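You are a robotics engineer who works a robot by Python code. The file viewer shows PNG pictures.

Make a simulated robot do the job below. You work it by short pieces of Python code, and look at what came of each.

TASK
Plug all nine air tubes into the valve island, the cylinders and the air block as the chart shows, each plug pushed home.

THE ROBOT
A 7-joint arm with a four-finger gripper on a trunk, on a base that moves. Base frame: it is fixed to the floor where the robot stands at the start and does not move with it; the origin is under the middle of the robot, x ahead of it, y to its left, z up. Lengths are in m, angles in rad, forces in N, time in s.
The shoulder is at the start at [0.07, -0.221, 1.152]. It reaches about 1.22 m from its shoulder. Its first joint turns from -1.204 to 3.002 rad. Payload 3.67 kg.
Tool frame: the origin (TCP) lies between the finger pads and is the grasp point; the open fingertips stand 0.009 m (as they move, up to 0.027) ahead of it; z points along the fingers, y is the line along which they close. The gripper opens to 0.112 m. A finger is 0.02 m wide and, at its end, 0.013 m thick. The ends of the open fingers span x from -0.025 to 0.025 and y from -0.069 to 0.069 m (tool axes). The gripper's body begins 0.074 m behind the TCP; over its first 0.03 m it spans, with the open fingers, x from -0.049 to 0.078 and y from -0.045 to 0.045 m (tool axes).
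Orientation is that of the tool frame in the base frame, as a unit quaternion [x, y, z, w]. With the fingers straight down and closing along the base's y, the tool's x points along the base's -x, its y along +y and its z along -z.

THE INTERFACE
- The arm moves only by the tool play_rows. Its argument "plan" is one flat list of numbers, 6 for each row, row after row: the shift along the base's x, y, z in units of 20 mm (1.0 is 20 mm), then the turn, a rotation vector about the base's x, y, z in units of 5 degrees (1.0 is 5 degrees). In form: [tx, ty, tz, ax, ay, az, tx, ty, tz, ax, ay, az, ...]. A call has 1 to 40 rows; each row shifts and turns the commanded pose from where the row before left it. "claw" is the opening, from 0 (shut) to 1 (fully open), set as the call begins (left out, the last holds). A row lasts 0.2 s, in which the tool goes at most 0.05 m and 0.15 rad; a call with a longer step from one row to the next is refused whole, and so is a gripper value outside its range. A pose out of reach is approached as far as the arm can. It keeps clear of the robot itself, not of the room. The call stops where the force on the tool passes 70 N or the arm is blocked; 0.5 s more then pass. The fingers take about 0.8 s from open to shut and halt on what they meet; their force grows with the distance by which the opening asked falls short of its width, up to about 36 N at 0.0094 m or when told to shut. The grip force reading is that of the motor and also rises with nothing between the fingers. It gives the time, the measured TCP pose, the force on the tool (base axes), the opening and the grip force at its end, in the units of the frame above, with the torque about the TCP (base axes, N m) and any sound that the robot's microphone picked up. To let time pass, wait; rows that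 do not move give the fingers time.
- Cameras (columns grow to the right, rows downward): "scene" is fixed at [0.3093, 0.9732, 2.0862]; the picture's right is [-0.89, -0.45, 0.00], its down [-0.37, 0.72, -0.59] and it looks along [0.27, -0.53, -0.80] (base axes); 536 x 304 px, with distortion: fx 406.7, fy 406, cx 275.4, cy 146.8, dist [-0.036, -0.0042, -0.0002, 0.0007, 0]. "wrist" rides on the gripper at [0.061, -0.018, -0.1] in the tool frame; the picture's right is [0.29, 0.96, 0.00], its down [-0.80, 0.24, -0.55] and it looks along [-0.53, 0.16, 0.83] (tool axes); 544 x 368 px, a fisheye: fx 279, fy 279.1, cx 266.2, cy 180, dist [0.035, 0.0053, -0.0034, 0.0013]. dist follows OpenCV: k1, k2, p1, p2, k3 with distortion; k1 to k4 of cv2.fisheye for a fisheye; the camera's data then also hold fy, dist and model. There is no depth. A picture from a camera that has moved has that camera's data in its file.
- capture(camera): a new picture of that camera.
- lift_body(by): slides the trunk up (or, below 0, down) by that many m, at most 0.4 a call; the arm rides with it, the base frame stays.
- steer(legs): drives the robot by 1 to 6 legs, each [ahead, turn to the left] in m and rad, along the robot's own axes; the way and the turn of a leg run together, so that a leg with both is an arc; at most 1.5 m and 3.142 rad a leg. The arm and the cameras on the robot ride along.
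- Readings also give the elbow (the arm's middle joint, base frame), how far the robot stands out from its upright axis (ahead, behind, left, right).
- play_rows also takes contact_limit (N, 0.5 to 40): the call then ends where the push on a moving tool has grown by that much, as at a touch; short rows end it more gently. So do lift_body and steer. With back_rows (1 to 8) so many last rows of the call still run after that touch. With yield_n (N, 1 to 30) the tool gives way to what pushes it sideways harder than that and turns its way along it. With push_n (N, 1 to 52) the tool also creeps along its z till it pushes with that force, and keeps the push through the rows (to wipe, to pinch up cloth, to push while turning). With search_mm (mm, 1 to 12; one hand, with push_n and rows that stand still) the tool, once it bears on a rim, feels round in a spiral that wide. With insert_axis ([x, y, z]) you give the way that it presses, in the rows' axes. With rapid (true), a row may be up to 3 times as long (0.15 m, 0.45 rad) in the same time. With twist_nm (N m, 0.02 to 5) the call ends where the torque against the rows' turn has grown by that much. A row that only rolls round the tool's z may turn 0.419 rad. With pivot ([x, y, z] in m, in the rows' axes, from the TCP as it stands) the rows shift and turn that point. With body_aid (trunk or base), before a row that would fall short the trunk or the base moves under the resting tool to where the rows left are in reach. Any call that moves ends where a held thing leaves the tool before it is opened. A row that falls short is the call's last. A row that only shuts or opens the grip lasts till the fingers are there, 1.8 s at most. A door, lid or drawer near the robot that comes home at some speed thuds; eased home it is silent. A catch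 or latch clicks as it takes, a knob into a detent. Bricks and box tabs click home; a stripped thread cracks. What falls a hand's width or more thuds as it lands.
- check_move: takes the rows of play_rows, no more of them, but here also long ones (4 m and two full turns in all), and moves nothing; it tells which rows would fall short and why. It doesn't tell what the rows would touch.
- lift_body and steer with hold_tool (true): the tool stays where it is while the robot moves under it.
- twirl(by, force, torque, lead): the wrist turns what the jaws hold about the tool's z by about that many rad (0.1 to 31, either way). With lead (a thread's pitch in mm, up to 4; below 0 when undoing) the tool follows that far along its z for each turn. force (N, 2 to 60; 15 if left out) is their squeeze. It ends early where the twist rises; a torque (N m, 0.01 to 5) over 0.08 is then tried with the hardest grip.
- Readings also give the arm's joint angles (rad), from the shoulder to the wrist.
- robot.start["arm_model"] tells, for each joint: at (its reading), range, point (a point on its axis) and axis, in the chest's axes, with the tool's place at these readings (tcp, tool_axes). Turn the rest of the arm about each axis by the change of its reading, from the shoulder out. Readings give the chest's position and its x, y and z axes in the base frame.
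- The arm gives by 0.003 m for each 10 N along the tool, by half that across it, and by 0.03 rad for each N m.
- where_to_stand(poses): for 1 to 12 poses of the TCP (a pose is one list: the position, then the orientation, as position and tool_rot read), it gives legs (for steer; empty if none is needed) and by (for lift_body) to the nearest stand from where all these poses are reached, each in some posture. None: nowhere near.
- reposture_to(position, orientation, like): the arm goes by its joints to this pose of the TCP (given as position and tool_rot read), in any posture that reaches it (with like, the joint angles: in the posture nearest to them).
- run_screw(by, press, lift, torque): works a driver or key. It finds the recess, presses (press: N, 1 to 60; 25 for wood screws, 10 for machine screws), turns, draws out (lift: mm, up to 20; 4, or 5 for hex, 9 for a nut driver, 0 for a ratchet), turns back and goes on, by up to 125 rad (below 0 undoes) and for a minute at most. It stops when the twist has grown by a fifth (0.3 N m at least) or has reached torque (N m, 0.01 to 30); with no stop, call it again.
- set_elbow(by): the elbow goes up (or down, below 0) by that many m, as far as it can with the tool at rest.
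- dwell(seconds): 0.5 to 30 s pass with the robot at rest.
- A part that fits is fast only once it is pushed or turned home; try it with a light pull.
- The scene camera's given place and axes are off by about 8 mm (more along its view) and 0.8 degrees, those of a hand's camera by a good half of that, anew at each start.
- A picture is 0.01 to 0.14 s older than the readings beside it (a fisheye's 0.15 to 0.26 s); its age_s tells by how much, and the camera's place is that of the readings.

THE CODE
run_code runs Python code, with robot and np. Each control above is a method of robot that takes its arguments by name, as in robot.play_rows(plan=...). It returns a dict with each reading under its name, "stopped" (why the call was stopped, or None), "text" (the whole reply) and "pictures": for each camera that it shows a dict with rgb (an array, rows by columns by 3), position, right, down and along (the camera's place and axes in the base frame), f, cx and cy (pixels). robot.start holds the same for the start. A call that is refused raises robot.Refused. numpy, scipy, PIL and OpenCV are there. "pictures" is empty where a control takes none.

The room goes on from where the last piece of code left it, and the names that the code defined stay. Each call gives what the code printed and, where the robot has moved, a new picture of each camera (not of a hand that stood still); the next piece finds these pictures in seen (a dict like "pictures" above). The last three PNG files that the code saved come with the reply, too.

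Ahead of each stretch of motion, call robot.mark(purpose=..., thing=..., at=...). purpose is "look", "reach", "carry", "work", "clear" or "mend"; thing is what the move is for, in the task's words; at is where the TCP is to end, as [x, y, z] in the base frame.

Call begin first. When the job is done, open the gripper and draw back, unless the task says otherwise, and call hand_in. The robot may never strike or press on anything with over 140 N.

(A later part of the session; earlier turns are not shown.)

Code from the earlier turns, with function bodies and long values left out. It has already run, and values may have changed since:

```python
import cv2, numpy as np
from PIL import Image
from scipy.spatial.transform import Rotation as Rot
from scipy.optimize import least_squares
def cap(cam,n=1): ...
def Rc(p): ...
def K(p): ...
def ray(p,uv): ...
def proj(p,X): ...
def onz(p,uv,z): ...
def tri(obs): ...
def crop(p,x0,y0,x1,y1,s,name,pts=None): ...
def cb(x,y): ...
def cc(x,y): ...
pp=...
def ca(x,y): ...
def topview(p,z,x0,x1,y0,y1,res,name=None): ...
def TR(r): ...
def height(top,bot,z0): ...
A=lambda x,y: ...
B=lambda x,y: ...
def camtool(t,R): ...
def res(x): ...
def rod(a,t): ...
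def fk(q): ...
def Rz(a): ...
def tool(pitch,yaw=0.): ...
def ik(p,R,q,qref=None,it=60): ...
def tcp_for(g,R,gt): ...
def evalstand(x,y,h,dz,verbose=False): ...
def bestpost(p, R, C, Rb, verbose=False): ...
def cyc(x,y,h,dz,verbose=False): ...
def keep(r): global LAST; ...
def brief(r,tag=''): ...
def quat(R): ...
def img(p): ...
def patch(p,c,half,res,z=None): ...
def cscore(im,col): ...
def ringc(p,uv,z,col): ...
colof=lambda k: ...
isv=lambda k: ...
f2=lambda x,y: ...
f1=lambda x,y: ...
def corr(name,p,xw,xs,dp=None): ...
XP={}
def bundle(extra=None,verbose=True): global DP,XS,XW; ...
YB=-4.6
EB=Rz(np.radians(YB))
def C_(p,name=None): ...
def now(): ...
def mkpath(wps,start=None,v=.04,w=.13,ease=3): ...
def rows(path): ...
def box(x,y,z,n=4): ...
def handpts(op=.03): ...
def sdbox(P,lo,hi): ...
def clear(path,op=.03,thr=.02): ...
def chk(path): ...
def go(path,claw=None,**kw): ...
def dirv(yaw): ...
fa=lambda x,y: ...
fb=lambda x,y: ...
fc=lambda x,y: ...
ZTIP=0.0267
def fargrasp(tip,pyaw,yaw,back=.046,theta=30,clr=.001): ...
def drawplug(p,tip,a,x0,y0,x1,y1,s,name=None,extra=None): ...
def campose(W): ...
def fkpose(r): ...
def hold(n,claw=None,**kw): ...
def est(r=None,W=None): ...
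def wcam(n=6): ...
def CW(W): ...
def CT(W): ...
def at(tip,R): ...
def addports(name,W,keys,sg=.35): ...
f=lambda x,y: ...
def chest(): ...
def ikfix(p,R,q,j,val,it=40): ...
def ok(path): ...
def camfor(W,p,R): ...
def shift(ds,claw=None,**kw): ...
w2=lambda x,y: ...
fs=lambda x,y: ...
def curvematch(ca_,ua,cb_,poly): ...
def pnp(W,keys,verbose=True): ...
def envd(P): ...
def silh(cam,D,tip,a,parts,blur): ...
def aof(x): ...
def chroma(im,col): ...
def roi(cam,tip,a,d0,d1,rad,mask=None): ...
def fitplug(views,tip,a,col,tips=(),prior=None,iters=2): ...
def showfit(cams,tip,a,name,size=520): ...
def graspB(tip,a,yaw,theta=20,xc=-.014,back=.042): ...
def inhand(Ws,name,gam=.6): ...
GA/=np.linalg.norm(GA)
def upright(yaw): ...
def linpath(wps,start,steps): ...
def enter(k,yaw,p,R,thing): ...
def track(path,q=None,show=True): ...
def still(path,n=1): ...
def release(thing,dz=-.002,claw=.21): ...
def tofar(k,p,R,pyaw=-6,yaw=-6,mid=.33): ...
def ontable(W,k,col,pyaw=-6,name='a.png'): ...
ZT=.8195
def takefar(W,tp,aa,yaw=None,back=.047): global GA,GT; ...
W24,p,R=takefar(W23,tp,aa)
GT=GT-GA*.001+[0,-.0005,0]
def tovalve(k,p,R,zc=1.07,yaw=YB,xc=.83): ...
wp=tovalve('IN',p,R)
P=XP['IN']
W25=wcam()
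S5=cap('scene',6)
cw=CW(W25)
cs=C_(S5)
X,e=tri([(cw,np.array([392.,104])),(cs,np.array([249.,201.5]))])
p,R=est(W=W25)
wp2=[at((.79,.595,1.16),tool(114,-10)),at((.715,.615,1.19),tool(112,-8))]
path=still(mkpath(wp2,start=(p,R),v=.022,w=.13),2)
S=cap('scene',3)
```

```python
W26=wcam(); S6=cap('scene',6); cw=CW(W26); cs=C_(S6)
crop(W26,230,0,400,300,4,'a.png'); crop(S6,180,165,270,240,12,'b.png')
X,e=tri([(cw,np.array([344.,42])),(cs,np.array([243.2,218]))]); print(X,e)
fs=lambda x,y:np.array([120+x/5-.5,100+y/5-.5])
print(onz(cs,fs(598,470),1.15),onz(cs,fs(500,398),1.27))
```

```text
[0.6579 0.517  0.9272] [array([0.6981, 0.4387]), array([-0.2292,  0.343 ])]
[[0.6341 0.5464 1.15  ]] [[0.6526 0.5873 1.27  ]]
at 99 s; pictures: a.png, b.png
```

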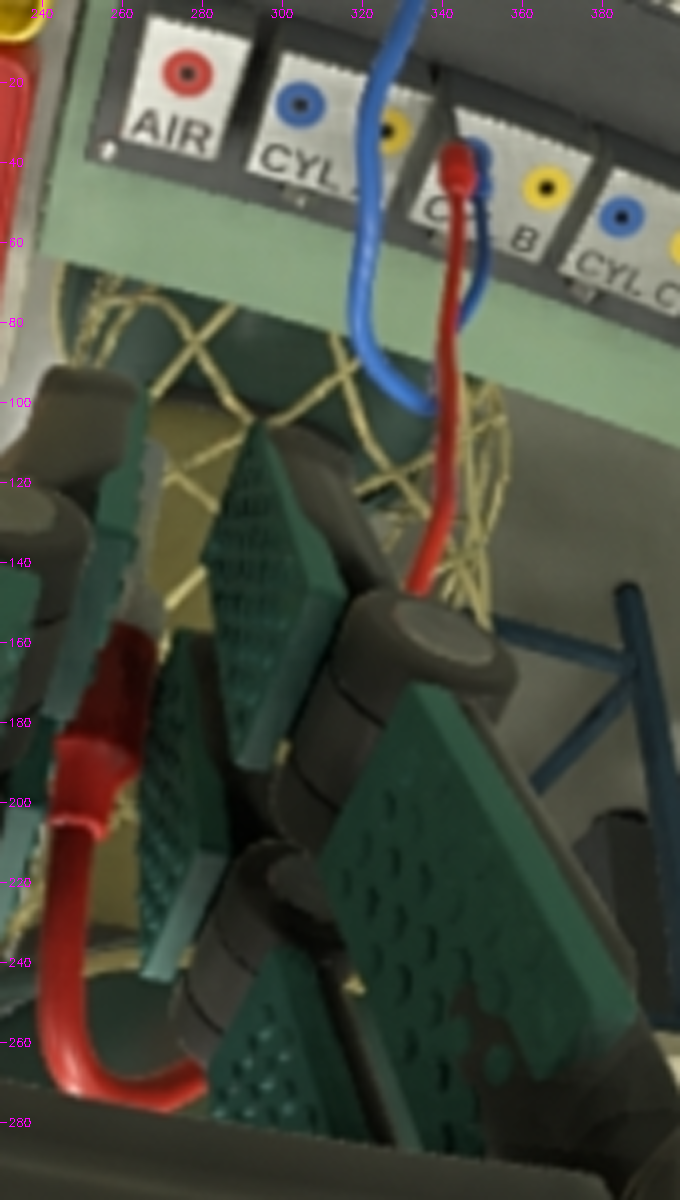

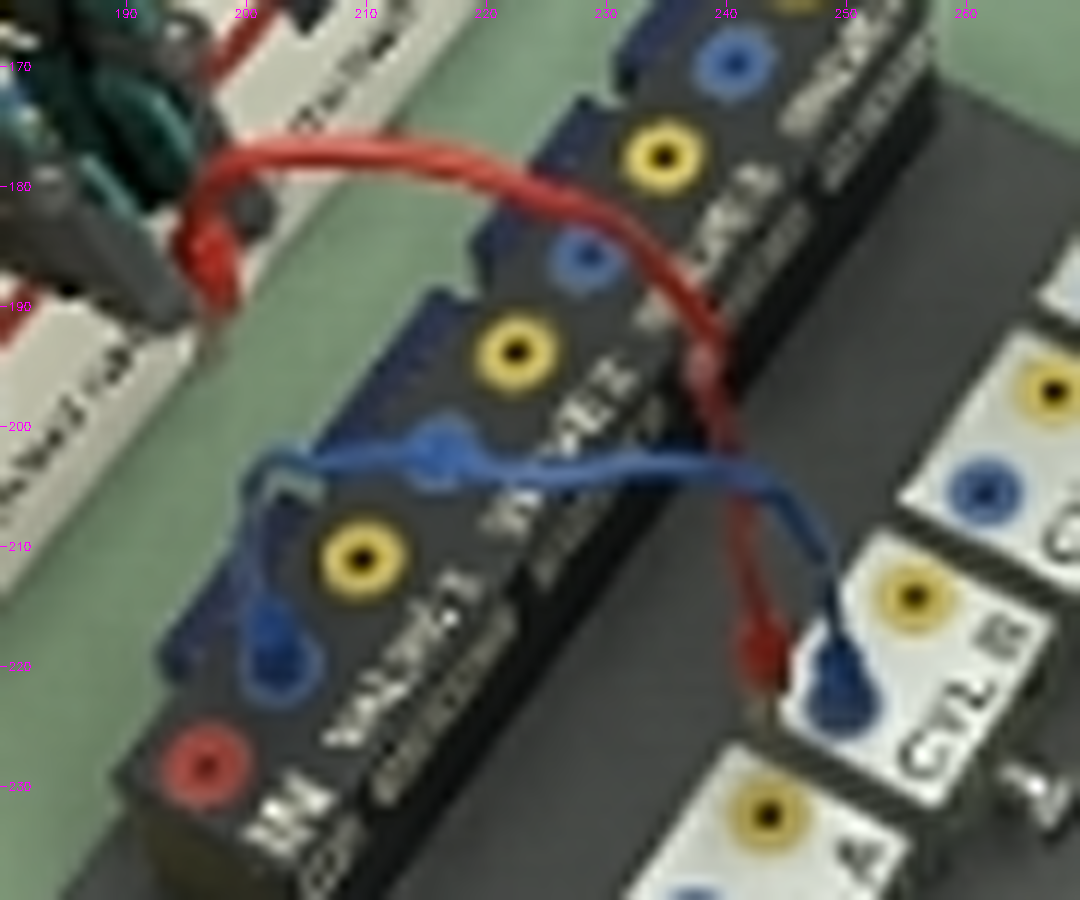

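```python
p,R=est(W=W26)
wp2=[at((.645,.60,1.215),tool(108,-12)),at((.61,.645,1.21),tool(108,-18))]
path=still(mkpath(wp2,start=(p,R),v=.02,w=.13),3); clear(path,op=.014); track(path)
if ok(path): r=go(path)
W27=wcam(2); S=cap('scene',3); crop(S,120,100,340,304,5,'a.png');
```

```text
rows 12 {}
q min [1.71 0.1  1.59 1.41 2.08 1.55 1.36] max [1.77 0.18 1.61 1.69 2.08 1.71 1.75] end [1.77 0.14 1.6  1.69 2.08 1.55 1.75]
 t 101.3 p [0.6258, 0.639, 1.2714] F [-0.2, 0.1, 0.1] T [-0.03, -0.08, 0.0] op 0.0138 gf 35.3 q [1.77 0.14 1.6  1.69 2.08 1.55 1.75] stop None
    ['mean force: [-0.2, -0.16, -0.4]', "joints allow a turn about the tool's z of: [1.745, -4.887]"]
    err mm [ 0.1 -0.4  0.4] mrad [ 5. -2.  0.]
at 101 s; pictures: scene, wrist, a.png
```

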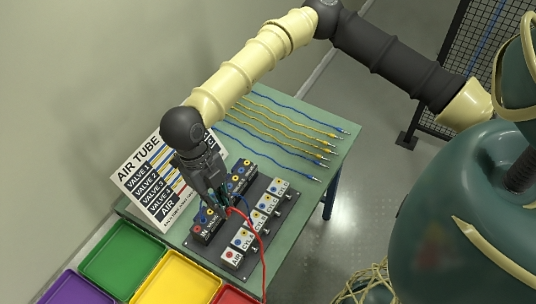

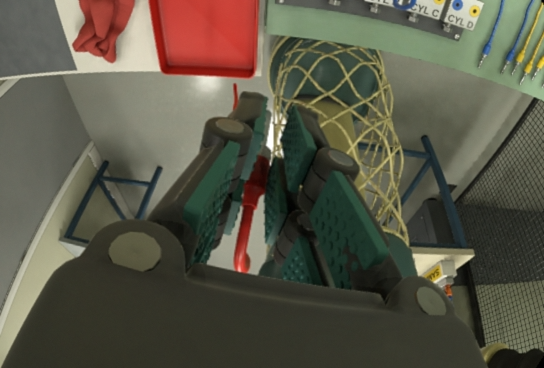

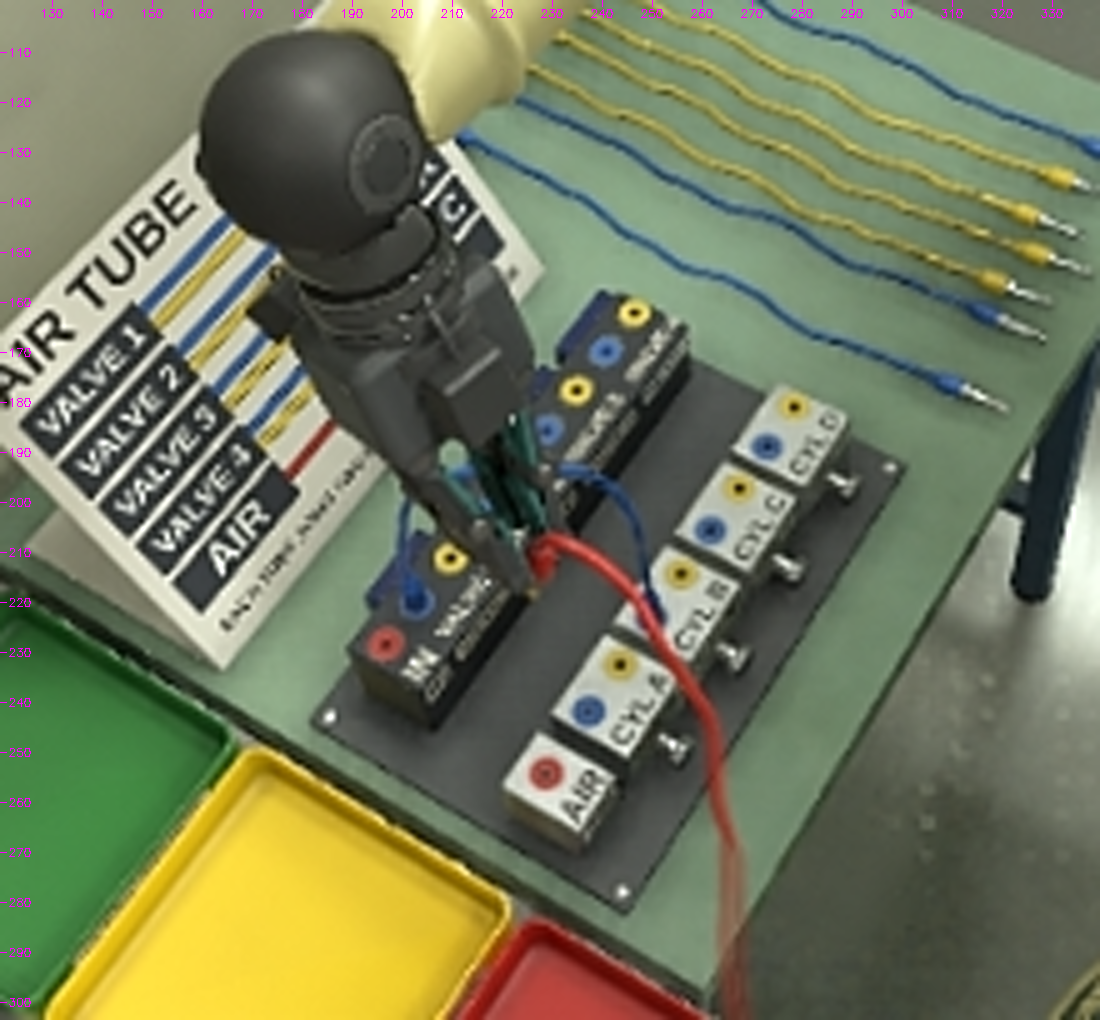

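```python
r=keep(robot.dwell(seconds=1.5)); brief(r)
W27=cap('wrist',1); W27['r']=r; S=cap('scene',1); S2_=cap('scene',1)
Image.fromarray(np.hstack([crop(S,200,190,320,304,6,None),crop(S2_,200,190,320,304,6,None)])).save('a.png'); crop(W27,150,0,400,200,5,'b.png');
```

```text
t 105.3 p [0.6259, 0.6389, 1.2713] F [-0.7, -0.2, -0.6] T [0.0, -0.03, 0.0] op 0.0138 gf 35.9 q [1.77 0.14 1.6  1.69 2.08 1.55 1.75] stop None
    ['mean force: [-0.09, 0.25, -0.29]']
at 105 s; pictures: scene, wrist, a.png, b.png
```

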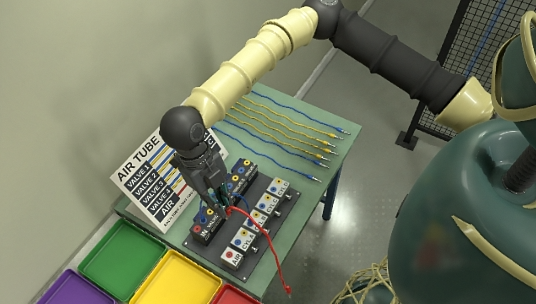

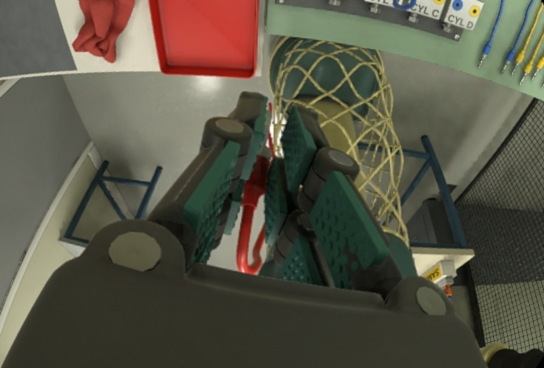

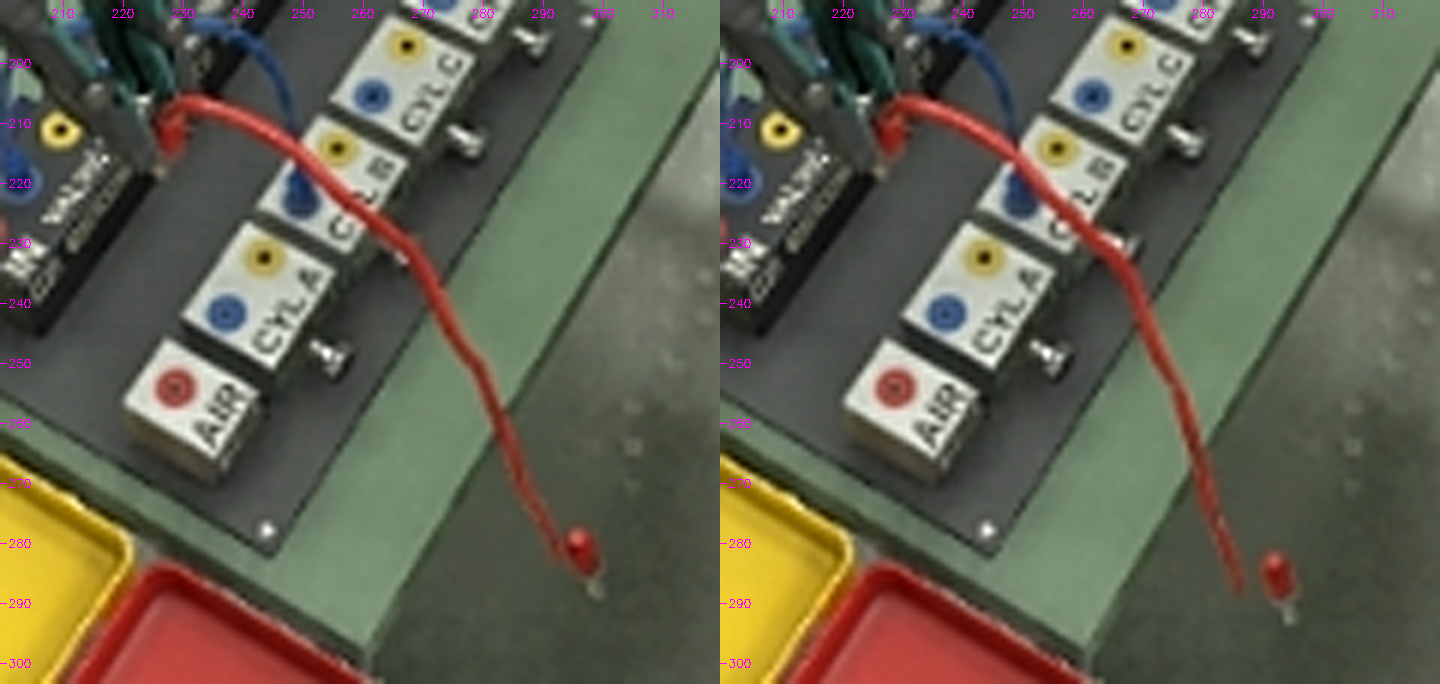

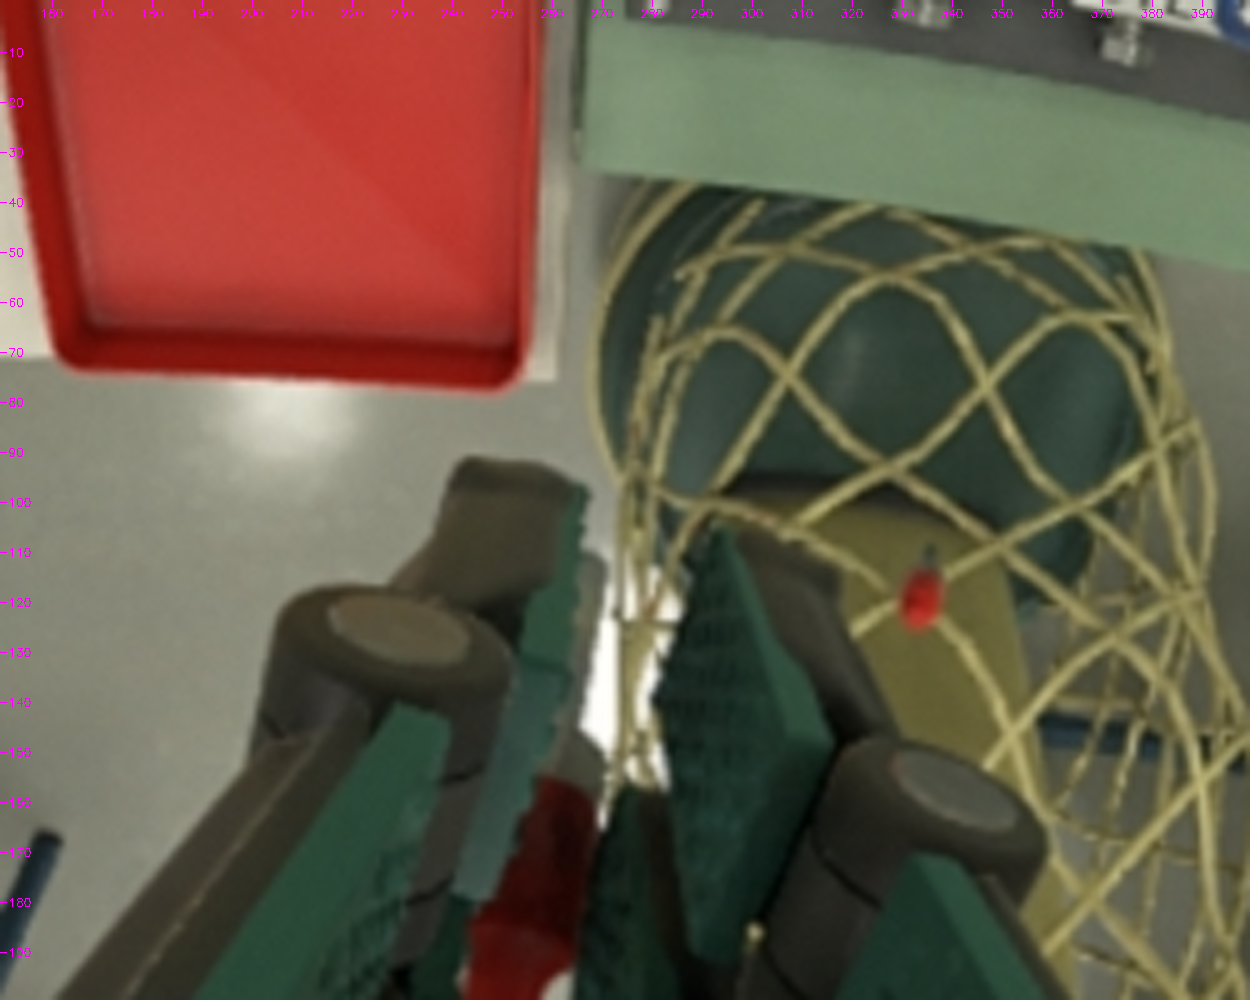

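```python
p,R=est(); Ri=upright(YB); P=XP['IN']
robot.mark(purpose='carry',thing='red air tube to the IN port',at=[float(v) for v in at(P+[0,0,.02],Ri)[0]])
wp2=[at((.70,.625,1.16),tool(114,-10)),at((.75,.612,1.07),tool(119,-6)),at(P+[0,.003,.07],Ri),at(P+[0,0,.02],Ri)]
path=still(mkpath(wp2,start=(p,R),v=.022,w=.13),2); clear(path,op=.014); track(path)
if ok(path): r=go(path)
def hoverlook(k,Wprev):
    W=wcam(); p,R=pnp(W,list(pp)); print('tip',(p+R@GT-XP[k])*1000,R@GA,'tip px',proj(CT(W),GT)); inhand([Wprev,W],'a.png')
    S=cap('scene',3); crop(S,160,150,340,304,6,'b.png'); return W,p,R
W28,p,R=hoverlook('IN',W24)
```

```text
rows 22 {}
q min [ 1.41 -0.05  1.43  0.97  1.94  1.56  0.96] max [1.76 0.14 1.6  1.67 2.08 1.73 1.72] end [ 1.41 -0.05  1.43  0.97  1.94  1.67  0.96]
 t 110.4 p [0.8117, 0.5968, 0.9743] F [0.8, -0.4, 0.5] T [0.04, -0.03, 0.01] op 0.0138 gf 35.8 q [ 1.42 -0.05  1.41  0.97  1.96  1.66  0.96] stop None
    ['mean force: [-0.28, 0.41, -0.65]', "joints allow a turn about the tool's z of: [2.094, -4.014]"]
    err mm [ 0.8 -0.3 -0.4] mrad [-6.  3. -3.]
pnp ['1b', '1y', '2b', '2y', '3b', '3y', '4b', 'Cb', 'Cy', 'Db', 'Dy'] shift mm [-0.   -0.69 -0.03] mrad [ 0.4 -0.1 -0.2] px [3.  0.1 0.1 0.1 0.1 0.1 0.1 0.  0.  0.  0.1]
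tip [ 0.5408 -0.2507 20.5393] [-0.0027 -0.0046 -1.    ] tip px [[265.6986 114.7501]]
at 112 s; pictures: scene, wrist, a.png, b.png
```

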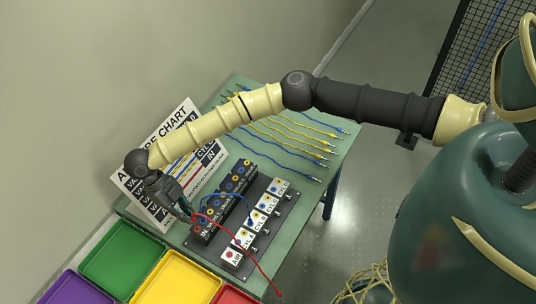

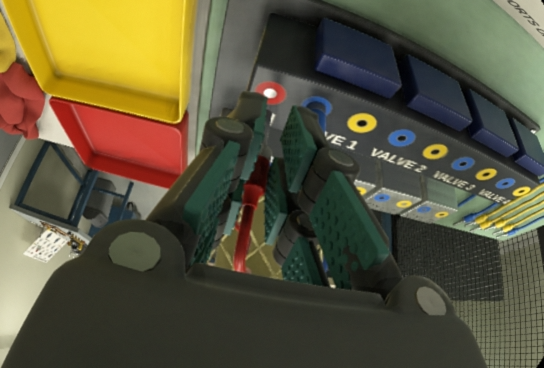

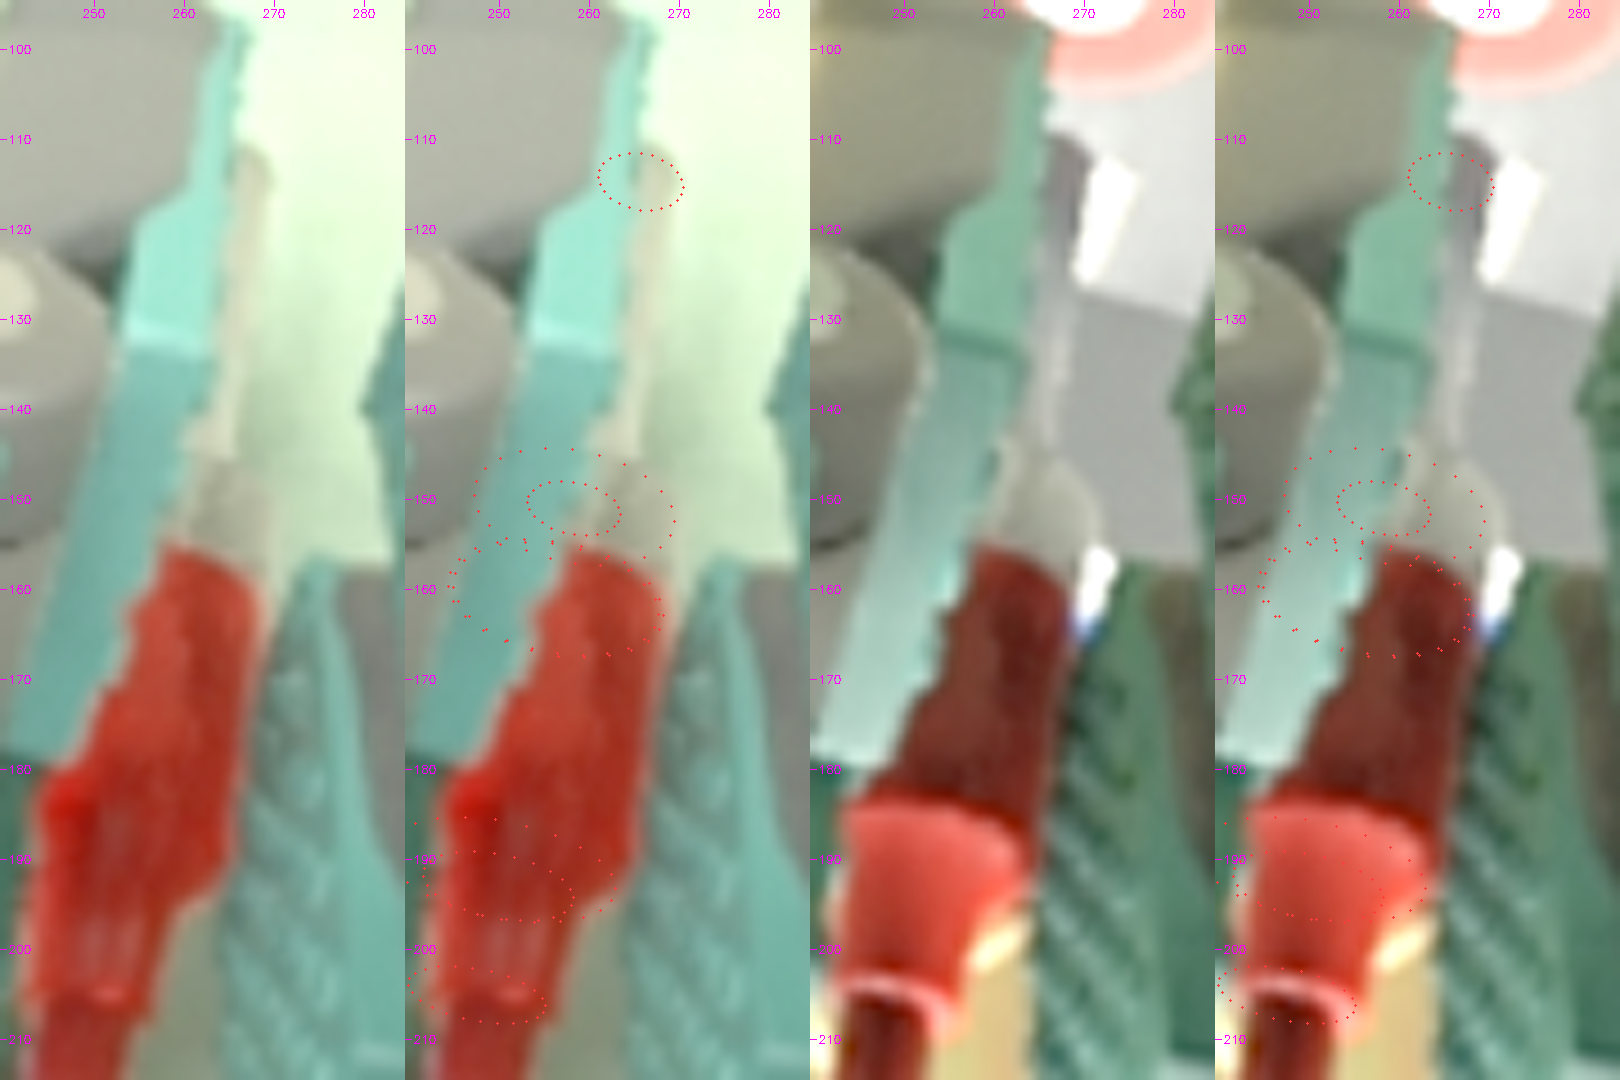

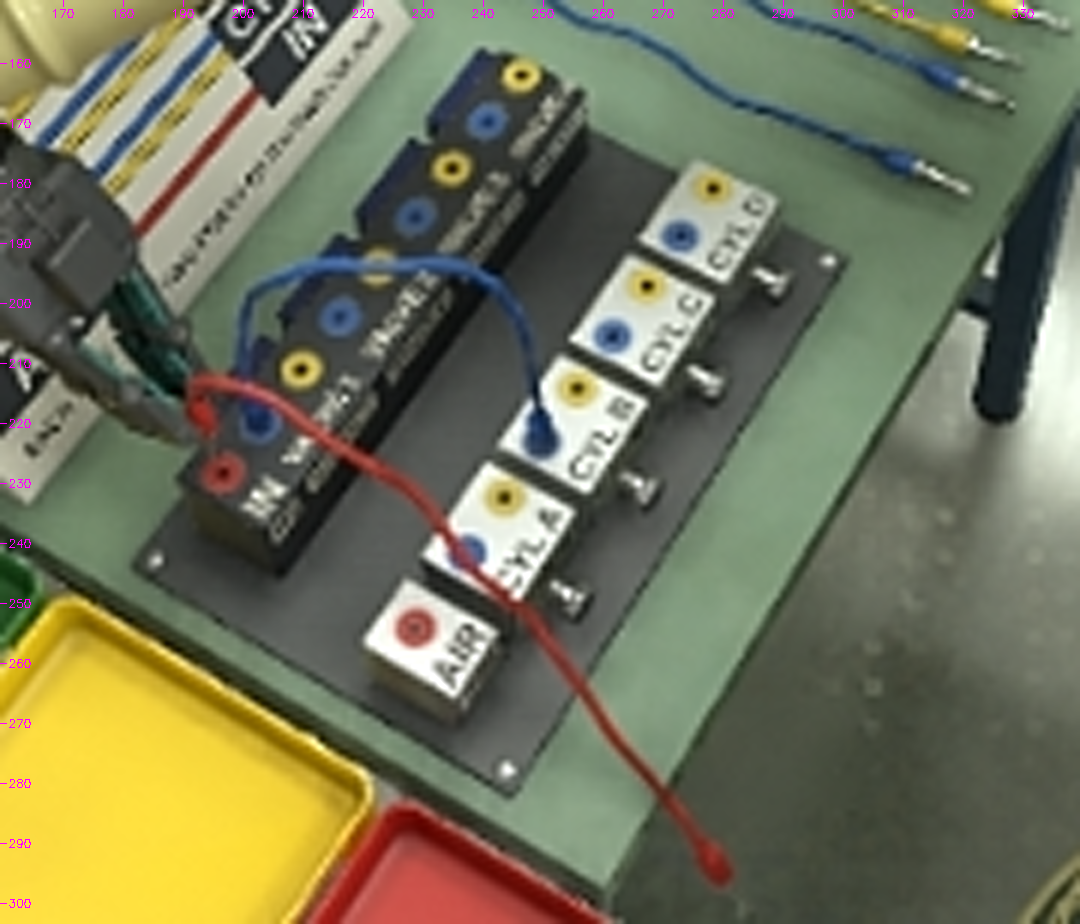

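```python
PLUG=[(-.0013,.0016),(.0008,.003),(.027,.003),(.027,.0068),(.035,.0068),(.053,.0068),(.0555,.0045),(.062,.004)]
def enter(k,yaw,p,R,thing):
    Ri=upright(yaw)
    robot.mark(purpose='work',thing=thing,at=[float(v) for v in at(XP[k]+[0,0,-.026],Ri)[0]])
    path=linpath([at(XP[k]+[0,0,.007],Ri),at(XP[k]+[0,0,-.011],Ri)],(p,R),[3,4])
    r=go(path,contact_limit=7)
    W=wcam(3); p,R=pnp(W,list(pp),False); d=(p+R@GT-XP[k]); print('tip',d*1000); return d,W
def home(k,d):
    need=.0263+d[2]+.0085; n=int(np.ceil(need/.004))
    r=shift([[0,0,-need/n]]*n+[[0,0,0]],contact_limit=30); snap='snap' in r['text']
    W=wcam(3); p,R=pnp(W,list(pp),False); print('SNAP' if snap else 'no snap','tip',(p+R@GT-XP[k])*1000,'corner',(p+R@[.025,0,ZTIP]-XP[k])*1000)
    if snap:
        up=max(r['force'][2],0)/2200+.0032
        r=shift([[0,0,up/2]]*2+[[0,0,0]]*2)
        W=wcam(3); p,R=pnp(W,list(pp),False); print('pulled: tip',(p+R@GT-XP[k])*1000)
    return snap,W,p,R
d,W29=enter('IN',YB,p,R,'red plug into the IN port')
if d[2]<-.006: snap,W30,p,R=home('IN',d); inhand([W29,W30],'a.png')
else: inhand([W28,W29],'a.png')
```

```text
t 113.5 p [0.81, 0.5995, 0.9434] F [-1.8, -0.2, 3.6] T [-0.01, 0.18, 0.02] op 0.0138 gf 35.6 q [ 1.39 -0.06  1.39  0.94  1.94  1.64  0.93] stop None
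    ["joints allow a turn about the tool's z of: [2.094, -3.84]"]
    err mm [-0.9  2.4 -0.3] mrad [-2.  2.  4.]
tip [-0.8555  0.4335 -9.4444]
 t 115.3 p [0.8105, 0.5978, 0.9271] F [-2.1, -1.3, 21.3] T [-0.04, 0.55, 0.06] op 0.0138 gf 36.3 q [ 1.37 -0.08  1.38  0.89  1.94  1.64  0.9 ] stop None
    ["joints allow a turn about the tool's z of: [2.094, -3.84]", 'heard: snap']
SNAP tip [ -0.8908   0.4654 -27.3257] corner [36.4037 -2.7857 -7.0369]
 t 116.5 p [0.8107, 0.5986, 0.9267] F [0.4, 0.6, -7.2] T [0.03, -0.15, -0.03] op 0.0138 gf 36.7 q [ 1.38 -0.07  1.38  0.93  1.93  1.62  0.92] stop None
    ['mean force: [-0.04, 0.61, -6.62]', "joints allow a turn about the tool's z of: [2.094, -3.84]"]
pulled: tip [ -0.6876   0.4759 -27.3265]
at 117 s; pictures: scene, wrist, a.png
```

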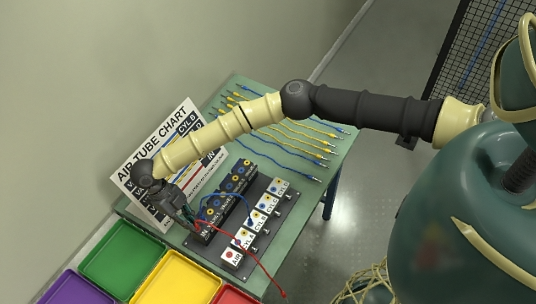

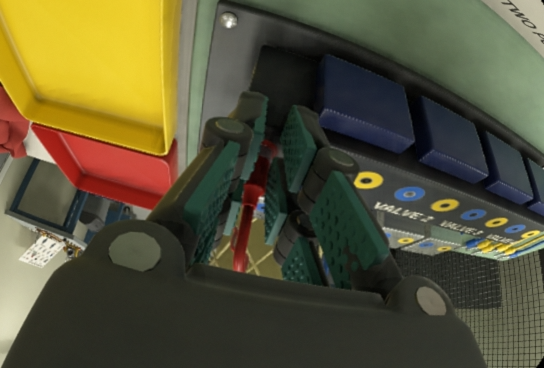

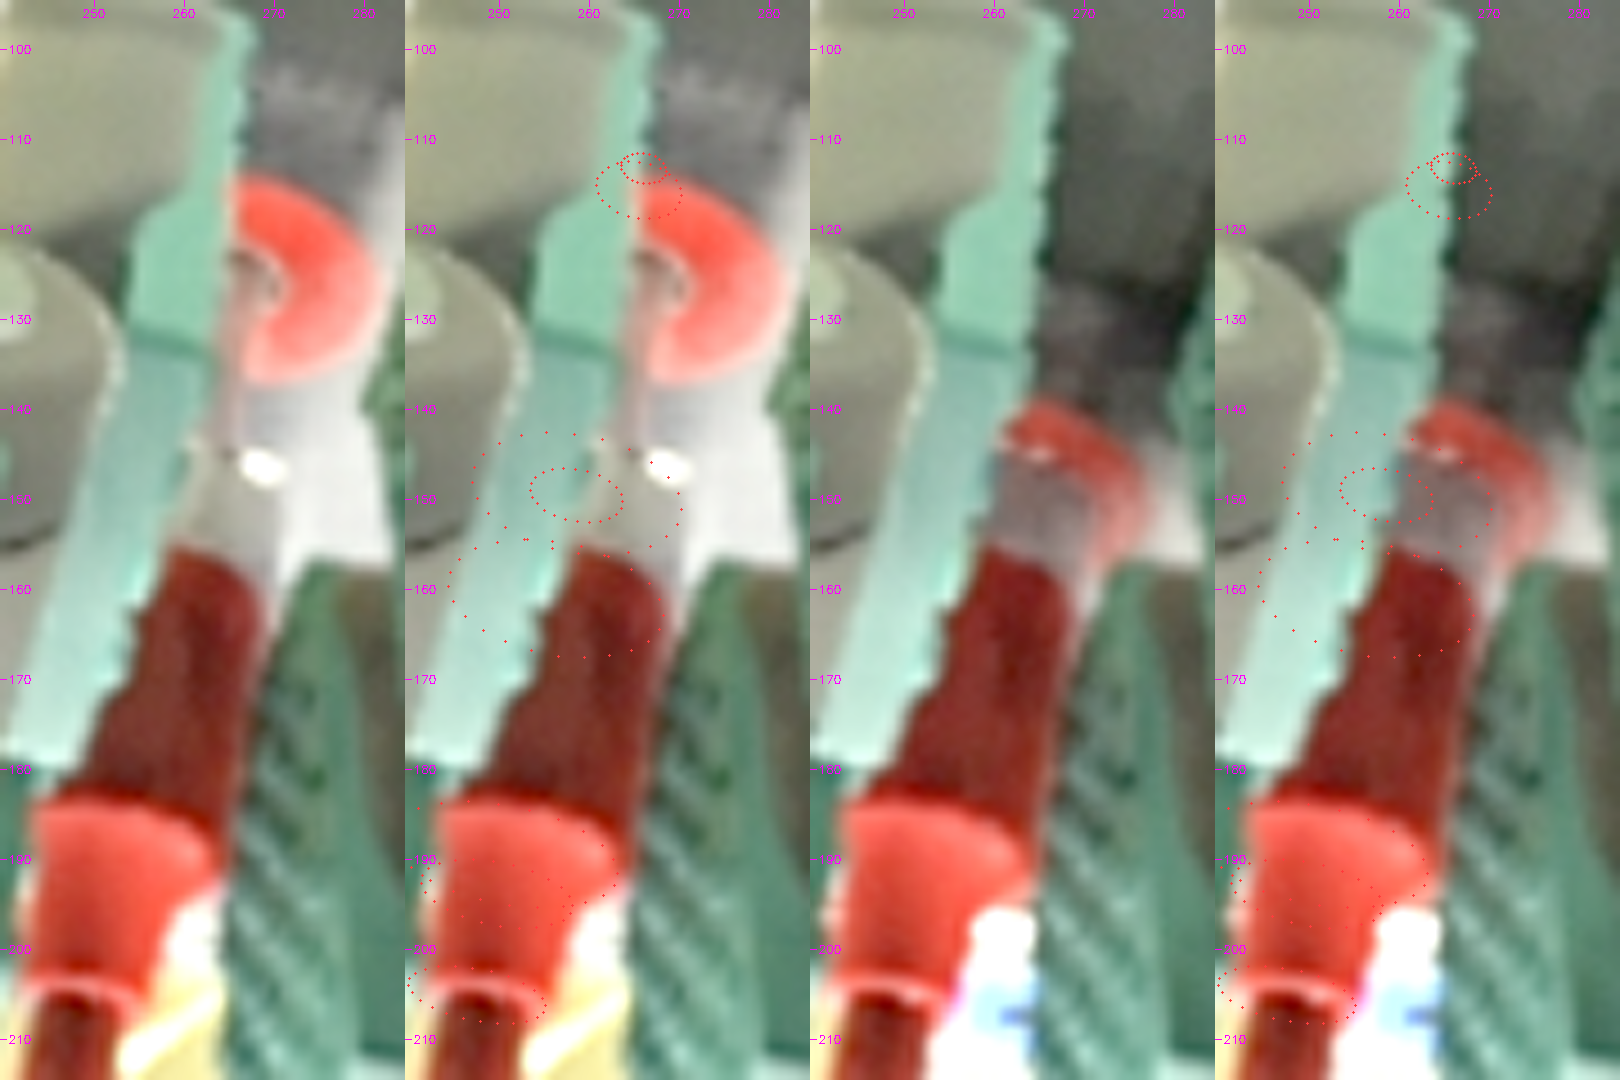

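```python
def guess_hang(uv,S):
    cs=C_(S); co=XP['corner']@EB
    zs=np.arange(.72,.9,.002); X=np.array([onz(cs,uv,z)[0] for z in zs]); out=co[0]-(X@EB)[:,0]
    i=np.argmin(np.abs((ZT+.006-zs)-out*1.35)); return X[i]
def blob(cam,uv,col,rad=5):
    im=img(cam); uv=np.array(uv,float)
    for it in range(5):
        x0,y0=np.round(uv).astype(int); Y,X=np.mgrid[y0-rad:y0+rad+1,x0-rad:x0+rad+1]; Y=np.clip(Y,0,im.shape[0]-1); X=np.clip(X,0,im.shape[1]-1)
        s=cv2.GaussianBlur(cscore(im,col).astype(np.float32),(0,0),.9)[Y,X]; w=np.maximum(s-.7*s.max(),0); uv=np.array([(w*X).sum(),(w*Y).sum()])/w.sum()
    return uv
release('red plug in the IN port',claw=.2)
S7=cap('scene',4); uv=blob(S7,(284,294),'r'); X_=guess_hang(uv,S7); print(uv,X_)
p,R=est()
Rb_=tool(76,178); pv=tcp_for(X_,Rb_,(-.014,0,ZTIP))-Rb_[:,2]*.095
wp=[(p-R[:,2]*.06+[.006,0,0],R),((.80,.61,1.13),tool(110,10)),((.60,.615,1.10),tool(92,90)),(pv+[.012,0,.06],tool(80,160)),(pv,Rb_)]
robot.mark(purpose='reach',thing='free plug of the red air tube',at=[float(v) for v in pv+Rb_[:,2]*.095])
path=still(mkpath(wp,start=(p,R),v=.035,w=.145)); clear(path,op=.03); track(path)
path1=mkpath(wp[:1],start=(p,R),v=.03)
if ok(path): r=go(path)
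W31=wcam(); S8=cap('scene',6)
crop(W31,180,40,340,200,6,'a.png'); crop(S8,250,260,310,304,14,'b.png');
```

```text
t 117.6 p [0.81, 0.5977, 0.9284] F [-0.1, 0.1, 0.1] T [0.01, 0.04, 0.03] op 0.0226 gf 0.1 q [ 1.38 -0.07  1.38  0.92  1.94  1.63  0.92] stop None
    ["joints allow a turn about the tool's z of: [2.094, -3.84]"]
[282.7638 293.5115] [0.4666 0.6299 0.762 ]
rows 31 {('tips', 'valve'): (0.0043, 0), ('tips', 'sol'): (0.0056, 0)}
q min [ 1.34 -0.11  1.25  0.81  1.46  1.29 -1.42] max [1.63 0.15 1.48 2.01 1.96 1.73 0.9 ] end [ 1.34  0.1   1.25  1.91  1.48  1.29 -1.42]
 t 124.0 p [0.4833, 0.6293, 0.8828] F [-0.8, -0.8, -0.2] T [0.03, 0.01, 0.01] op 0.0226 gf 0.1 q [ 1.33  0.1   1.25  1.9   1.48  1.3  -1.42] stop None
    ["joints allow a turn about the tool's z of: [4.538, -1.571]"]
    err mm [ 0.9 -0.  -0.7] mrad [-2.  2. -1.]
at 124 s; pictures: scene, wrist, a.png, b.png
```

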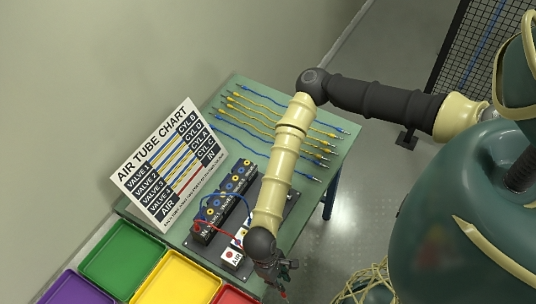

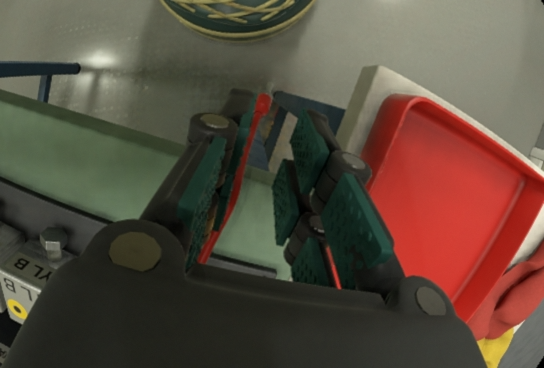

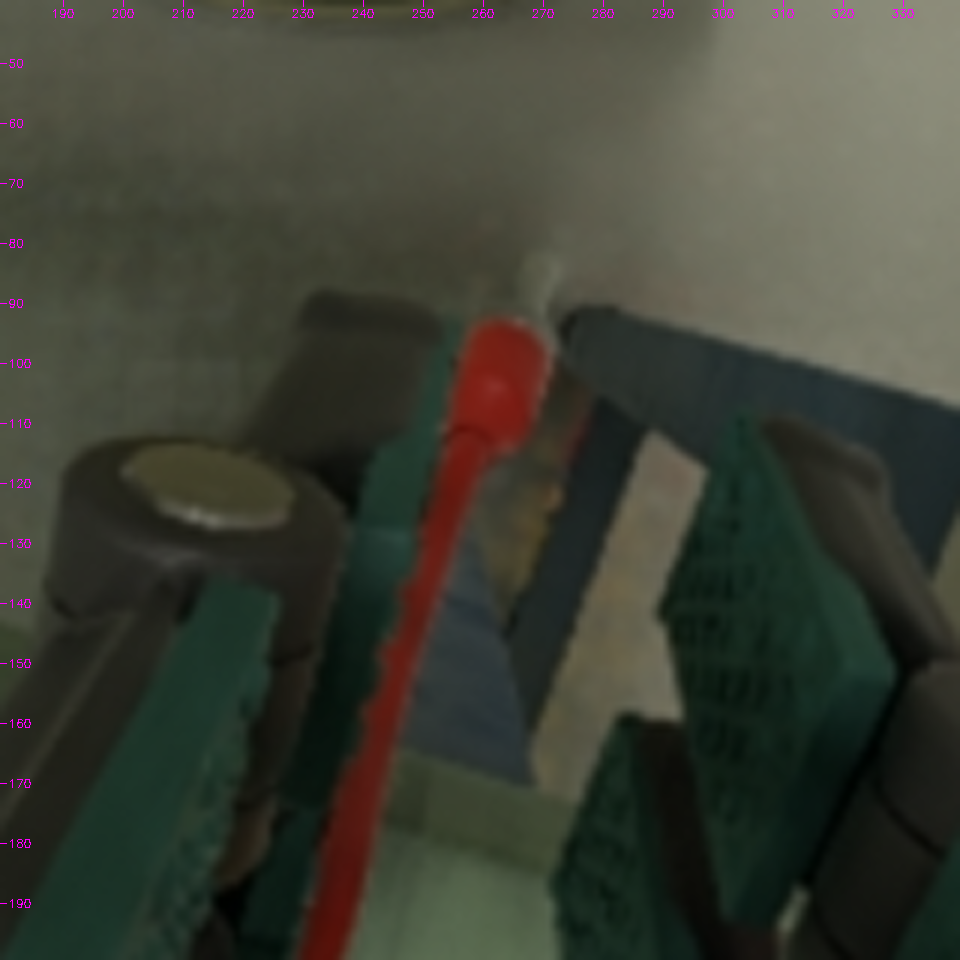

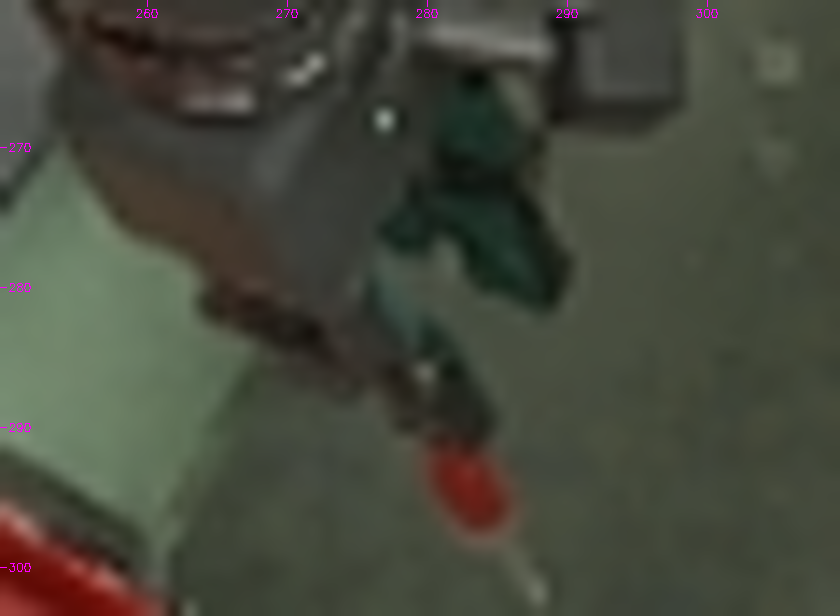

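```python
def hangfit(W,S,uw,us,col,tw=None,ts=None,extra=()):
    cw=camfor(W,*pnp(W,list(pp))); cs=C_(S)
    mw=blob(cw,uw,col,9); ms=blob(cs,us,col,4)
    m_,e=tri([(cw,mw),(cs,ms)]); print('mid',m_,e)
    if tw is not None and ts is not None:
        t_,e=tri([(cw,np.array(tw,float)),(cs,np.array(ts,float))]); a_=(t_-m_)/np.linalg.norm(t_-m_); print('tipL',t_,e,np.linalg.norm(t_-m_))
    else: a_=np.array([-.5,0,-.866])
    tips=[(c,np.array(t,float),s) for c,t,s in ((cw,tw,.5),(cs,ts,.5)) if t is not None]
    V=[(cw,None),(cs,None)]
    tp,aa=fitplug(V,m_+a_*.046,a_,col,tips=tips)
    showfit([cw,cs],tp,aa,'a.png',700); return tp,aa,V,tips
tp,aa,V,tips=hangfit(W31,S8,(262,103),(282.5,293.7),'r',(269.5,84.2),(287.4,301.3))
def graspB(tip,a,yaw=180+YB,theta=19,xc=-.012,back=.0435):
    y=np.cross([0,0,1.],dirv(yaw))*-1; y=y-a*(y@a); y/=np.linalg.norm(y)
    u=np.cross(y,a); t=np.radians(theta)
    z=a*np.cos(t)-u*np.sin(t); x=np.cross(y,z); R=np.stack([x,y,z],1)
    return tcp_for(tip-a*back,R,(xc,0,ZTIP)),R
pg,Rg=graspB(tp,aa); print(pg,Rg,Rg.T@aa)
clear(mkpath([(pg,Rg)],start=(pg-Rg[:,2]*.04,Rg)),op=.03)
```

```text
pnp ['By'] shift mm [0.13 0.02 1.93] mrad [-0.3 -0.3  0.2] px [0.]
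mid [0.465  0.63   0.7545] [array([-0.0304,  0.6423]), array([0.1642, 0.0788])]
tipL [0.4459 0.6347 0.7202] [array([0.1466, 1.3766]), array([0.414, 0.07 ])] 0.03953853651641958
tip [0.4444 0.6353 0.7125] a [-0.4458  0.114  -0.8878] tilt 62.6 az 165.7 sd mm [0.2 0.1 1.1] deg [0.5 0.3]
[0.4555 0.6294 0.7792] [[-0.9845  0.1153 -0.1325]
 [ 0.1046  0.9909  0.0845]
 [ 0.1411  0.0693 -0.9876]] [0.3256 0.     0.9455]
rows 3 {}
at 124 s; pictures: a.png
```

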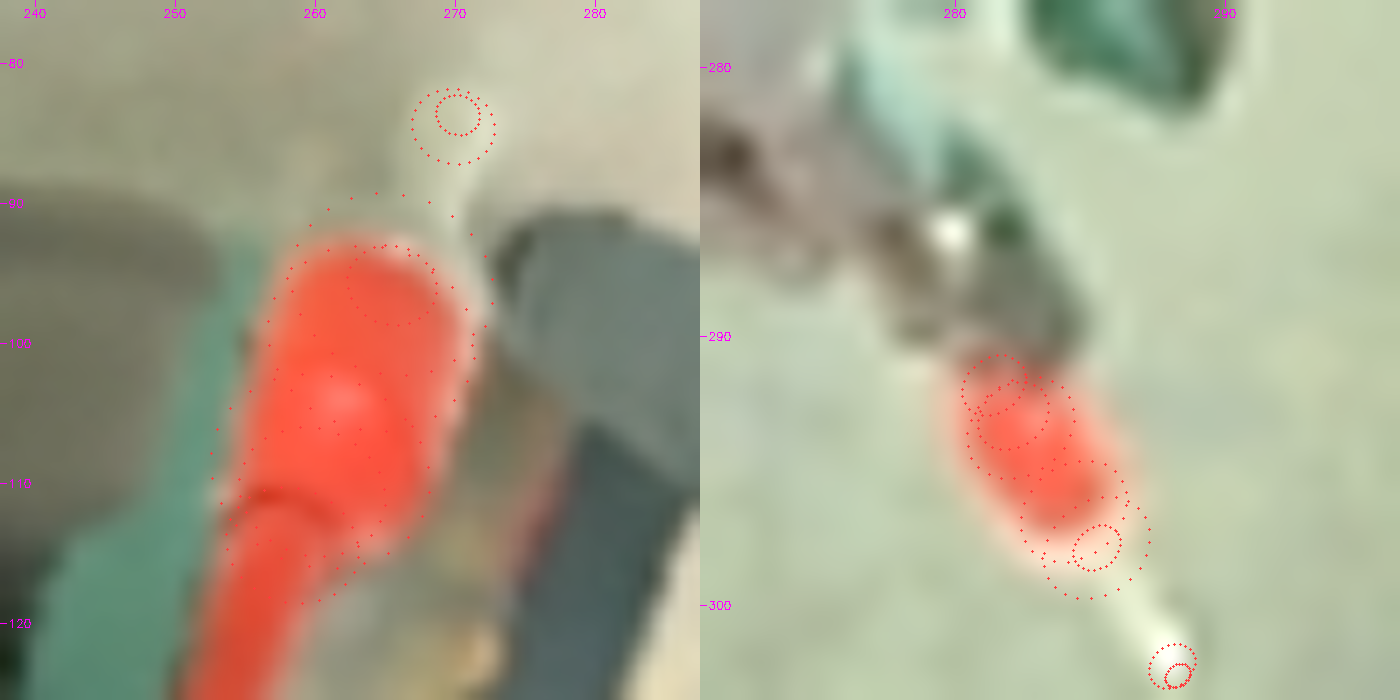

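```python
_pnp=pnp
def pnp(W,keys,verbose=True):
    p,R=est(W['r'],W); c=camfor(W,p,R); ob=[]
    for k in keys:
        if k in DONE: continue
        u0=proj(c,XP[k])[0]
        if not(14<u0[0]<530 and 14<u0[1]<354): continue
        uv,rad=ringc(c,u0,XP[k][2],colof(k))
        if .0100<rad<.0112 and np.linalg.norm(uv-u0)<3.5: ob.append((k,uv))
    if len(ob)<2:
        if verbose: print('pnp: too few ports')
        return p,R
    X=np.array([XP[k] for k,_ in ob]); U=np.array([u for _,u in ob])
    def res(x): return np.r_[((proj(camfor(W,p+x[:3],Rot.from_rotvec(x[3:]).as_matrix()@R),X)-U)/.3).ravel(),x[:3]/.0006,x[3:]/.002]
    o=least_squares(lambda x:np.r_[np.sign(res(x)[:-6])*np.sqrt(np.log1p(res(x)[:-6]**2)),res(x)[-6:]],np.zeros(6),x_scale=.001)
    if verbose: print('pnp',[k for k,_ in ob],'shift mm',(o.x[:3]*1000).round(2),'mrad',(o.x[3:]*1000).round(1),'px',(np.abs(res(o.x)[:-6]).reshape(-1,2).max(1)*.3).round(1))
    return p+o.x[:3],Rot.from_rotvec(o.x[3:]).as_matrix()@R
DONE={'1b','Bb','IN'}
tp,aa,V,tips=hangfit(W31,S8,(262,103),(282.5,293.7),'r',(269.5,84.2),(287.4,301.3))
pg,Rg=graspB(tp,aa); p,R=est(W=W31)
path=still(mkpath([(pg-Rg[:,2]*.055+Rg[:,0]*.004,Rg),(pg-Rg[:,2]*.016,Rg)],start=(p,R),v=.02)); clear(path,op=.034)
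if ok(path): r=go(path,claw=.31)
W32=wcam(); cw2=CW(W32)
tp2,aa2=fitplug(V+[(cw2,None)],tp,aa,'r',tips=tips)
tp3,aa3=fitplug([V[0],(cw2,None)],tp,aa,'r',tips=tips[:1])
showfit([V[0][0],cw2,V[1][0]],tp2,aa2,'a.png',530)
```

```text
pnp: too few ports
mid [0.4648 0.63   0.7544] [array([-0.0438,  0.8164]), array([0.2086, 0.0923])]
tipL [0.4459 0.6347 0.7201] [array([0.1563, 1.4702]), array([0.4397, 0.0724])] 0.039478375810894036
tip [0.4441 0.6353 0.7112] a [-0.4494  0.1137 -0.8861] tilt 62.4 az 165.8 sd mm [0.2 0.1 1.1] deg [0.5 0.3]
rows 8 {}
 t 125.8 p [0.4573, 0.6282, 0.7941] F [-0.7, -0.2, -0.6] T [-0.04, 0.01, -0.01] op 0.0345 gf 0.0 q [ 1.23  0.11  1.15  1.91  1.2   1.18 -1.26] stop None
    ["joints allow a turn about the tool's z of: [5.061, -1.92]"]
    err mm [-0.4  0.2  0.5] mrad [-3.  3. -3.]
tip [0.4447 0.6353 0.7072] a [-0.4448  0.1169 -0.888 ] tilt 62.6 az 165.3 sd mm [0.1 0.1 0.5] deg [0.4 0.2]
tip [0.4444 0.6356 0.706 ] a [-0.4618  0.1201 -0.8788] tilt 61.5 az 165.4 sd mm [0.2 0.1 0.5] deg [0.4 0.2]
at 126 s; pictures: scene, wrist, a.png
```

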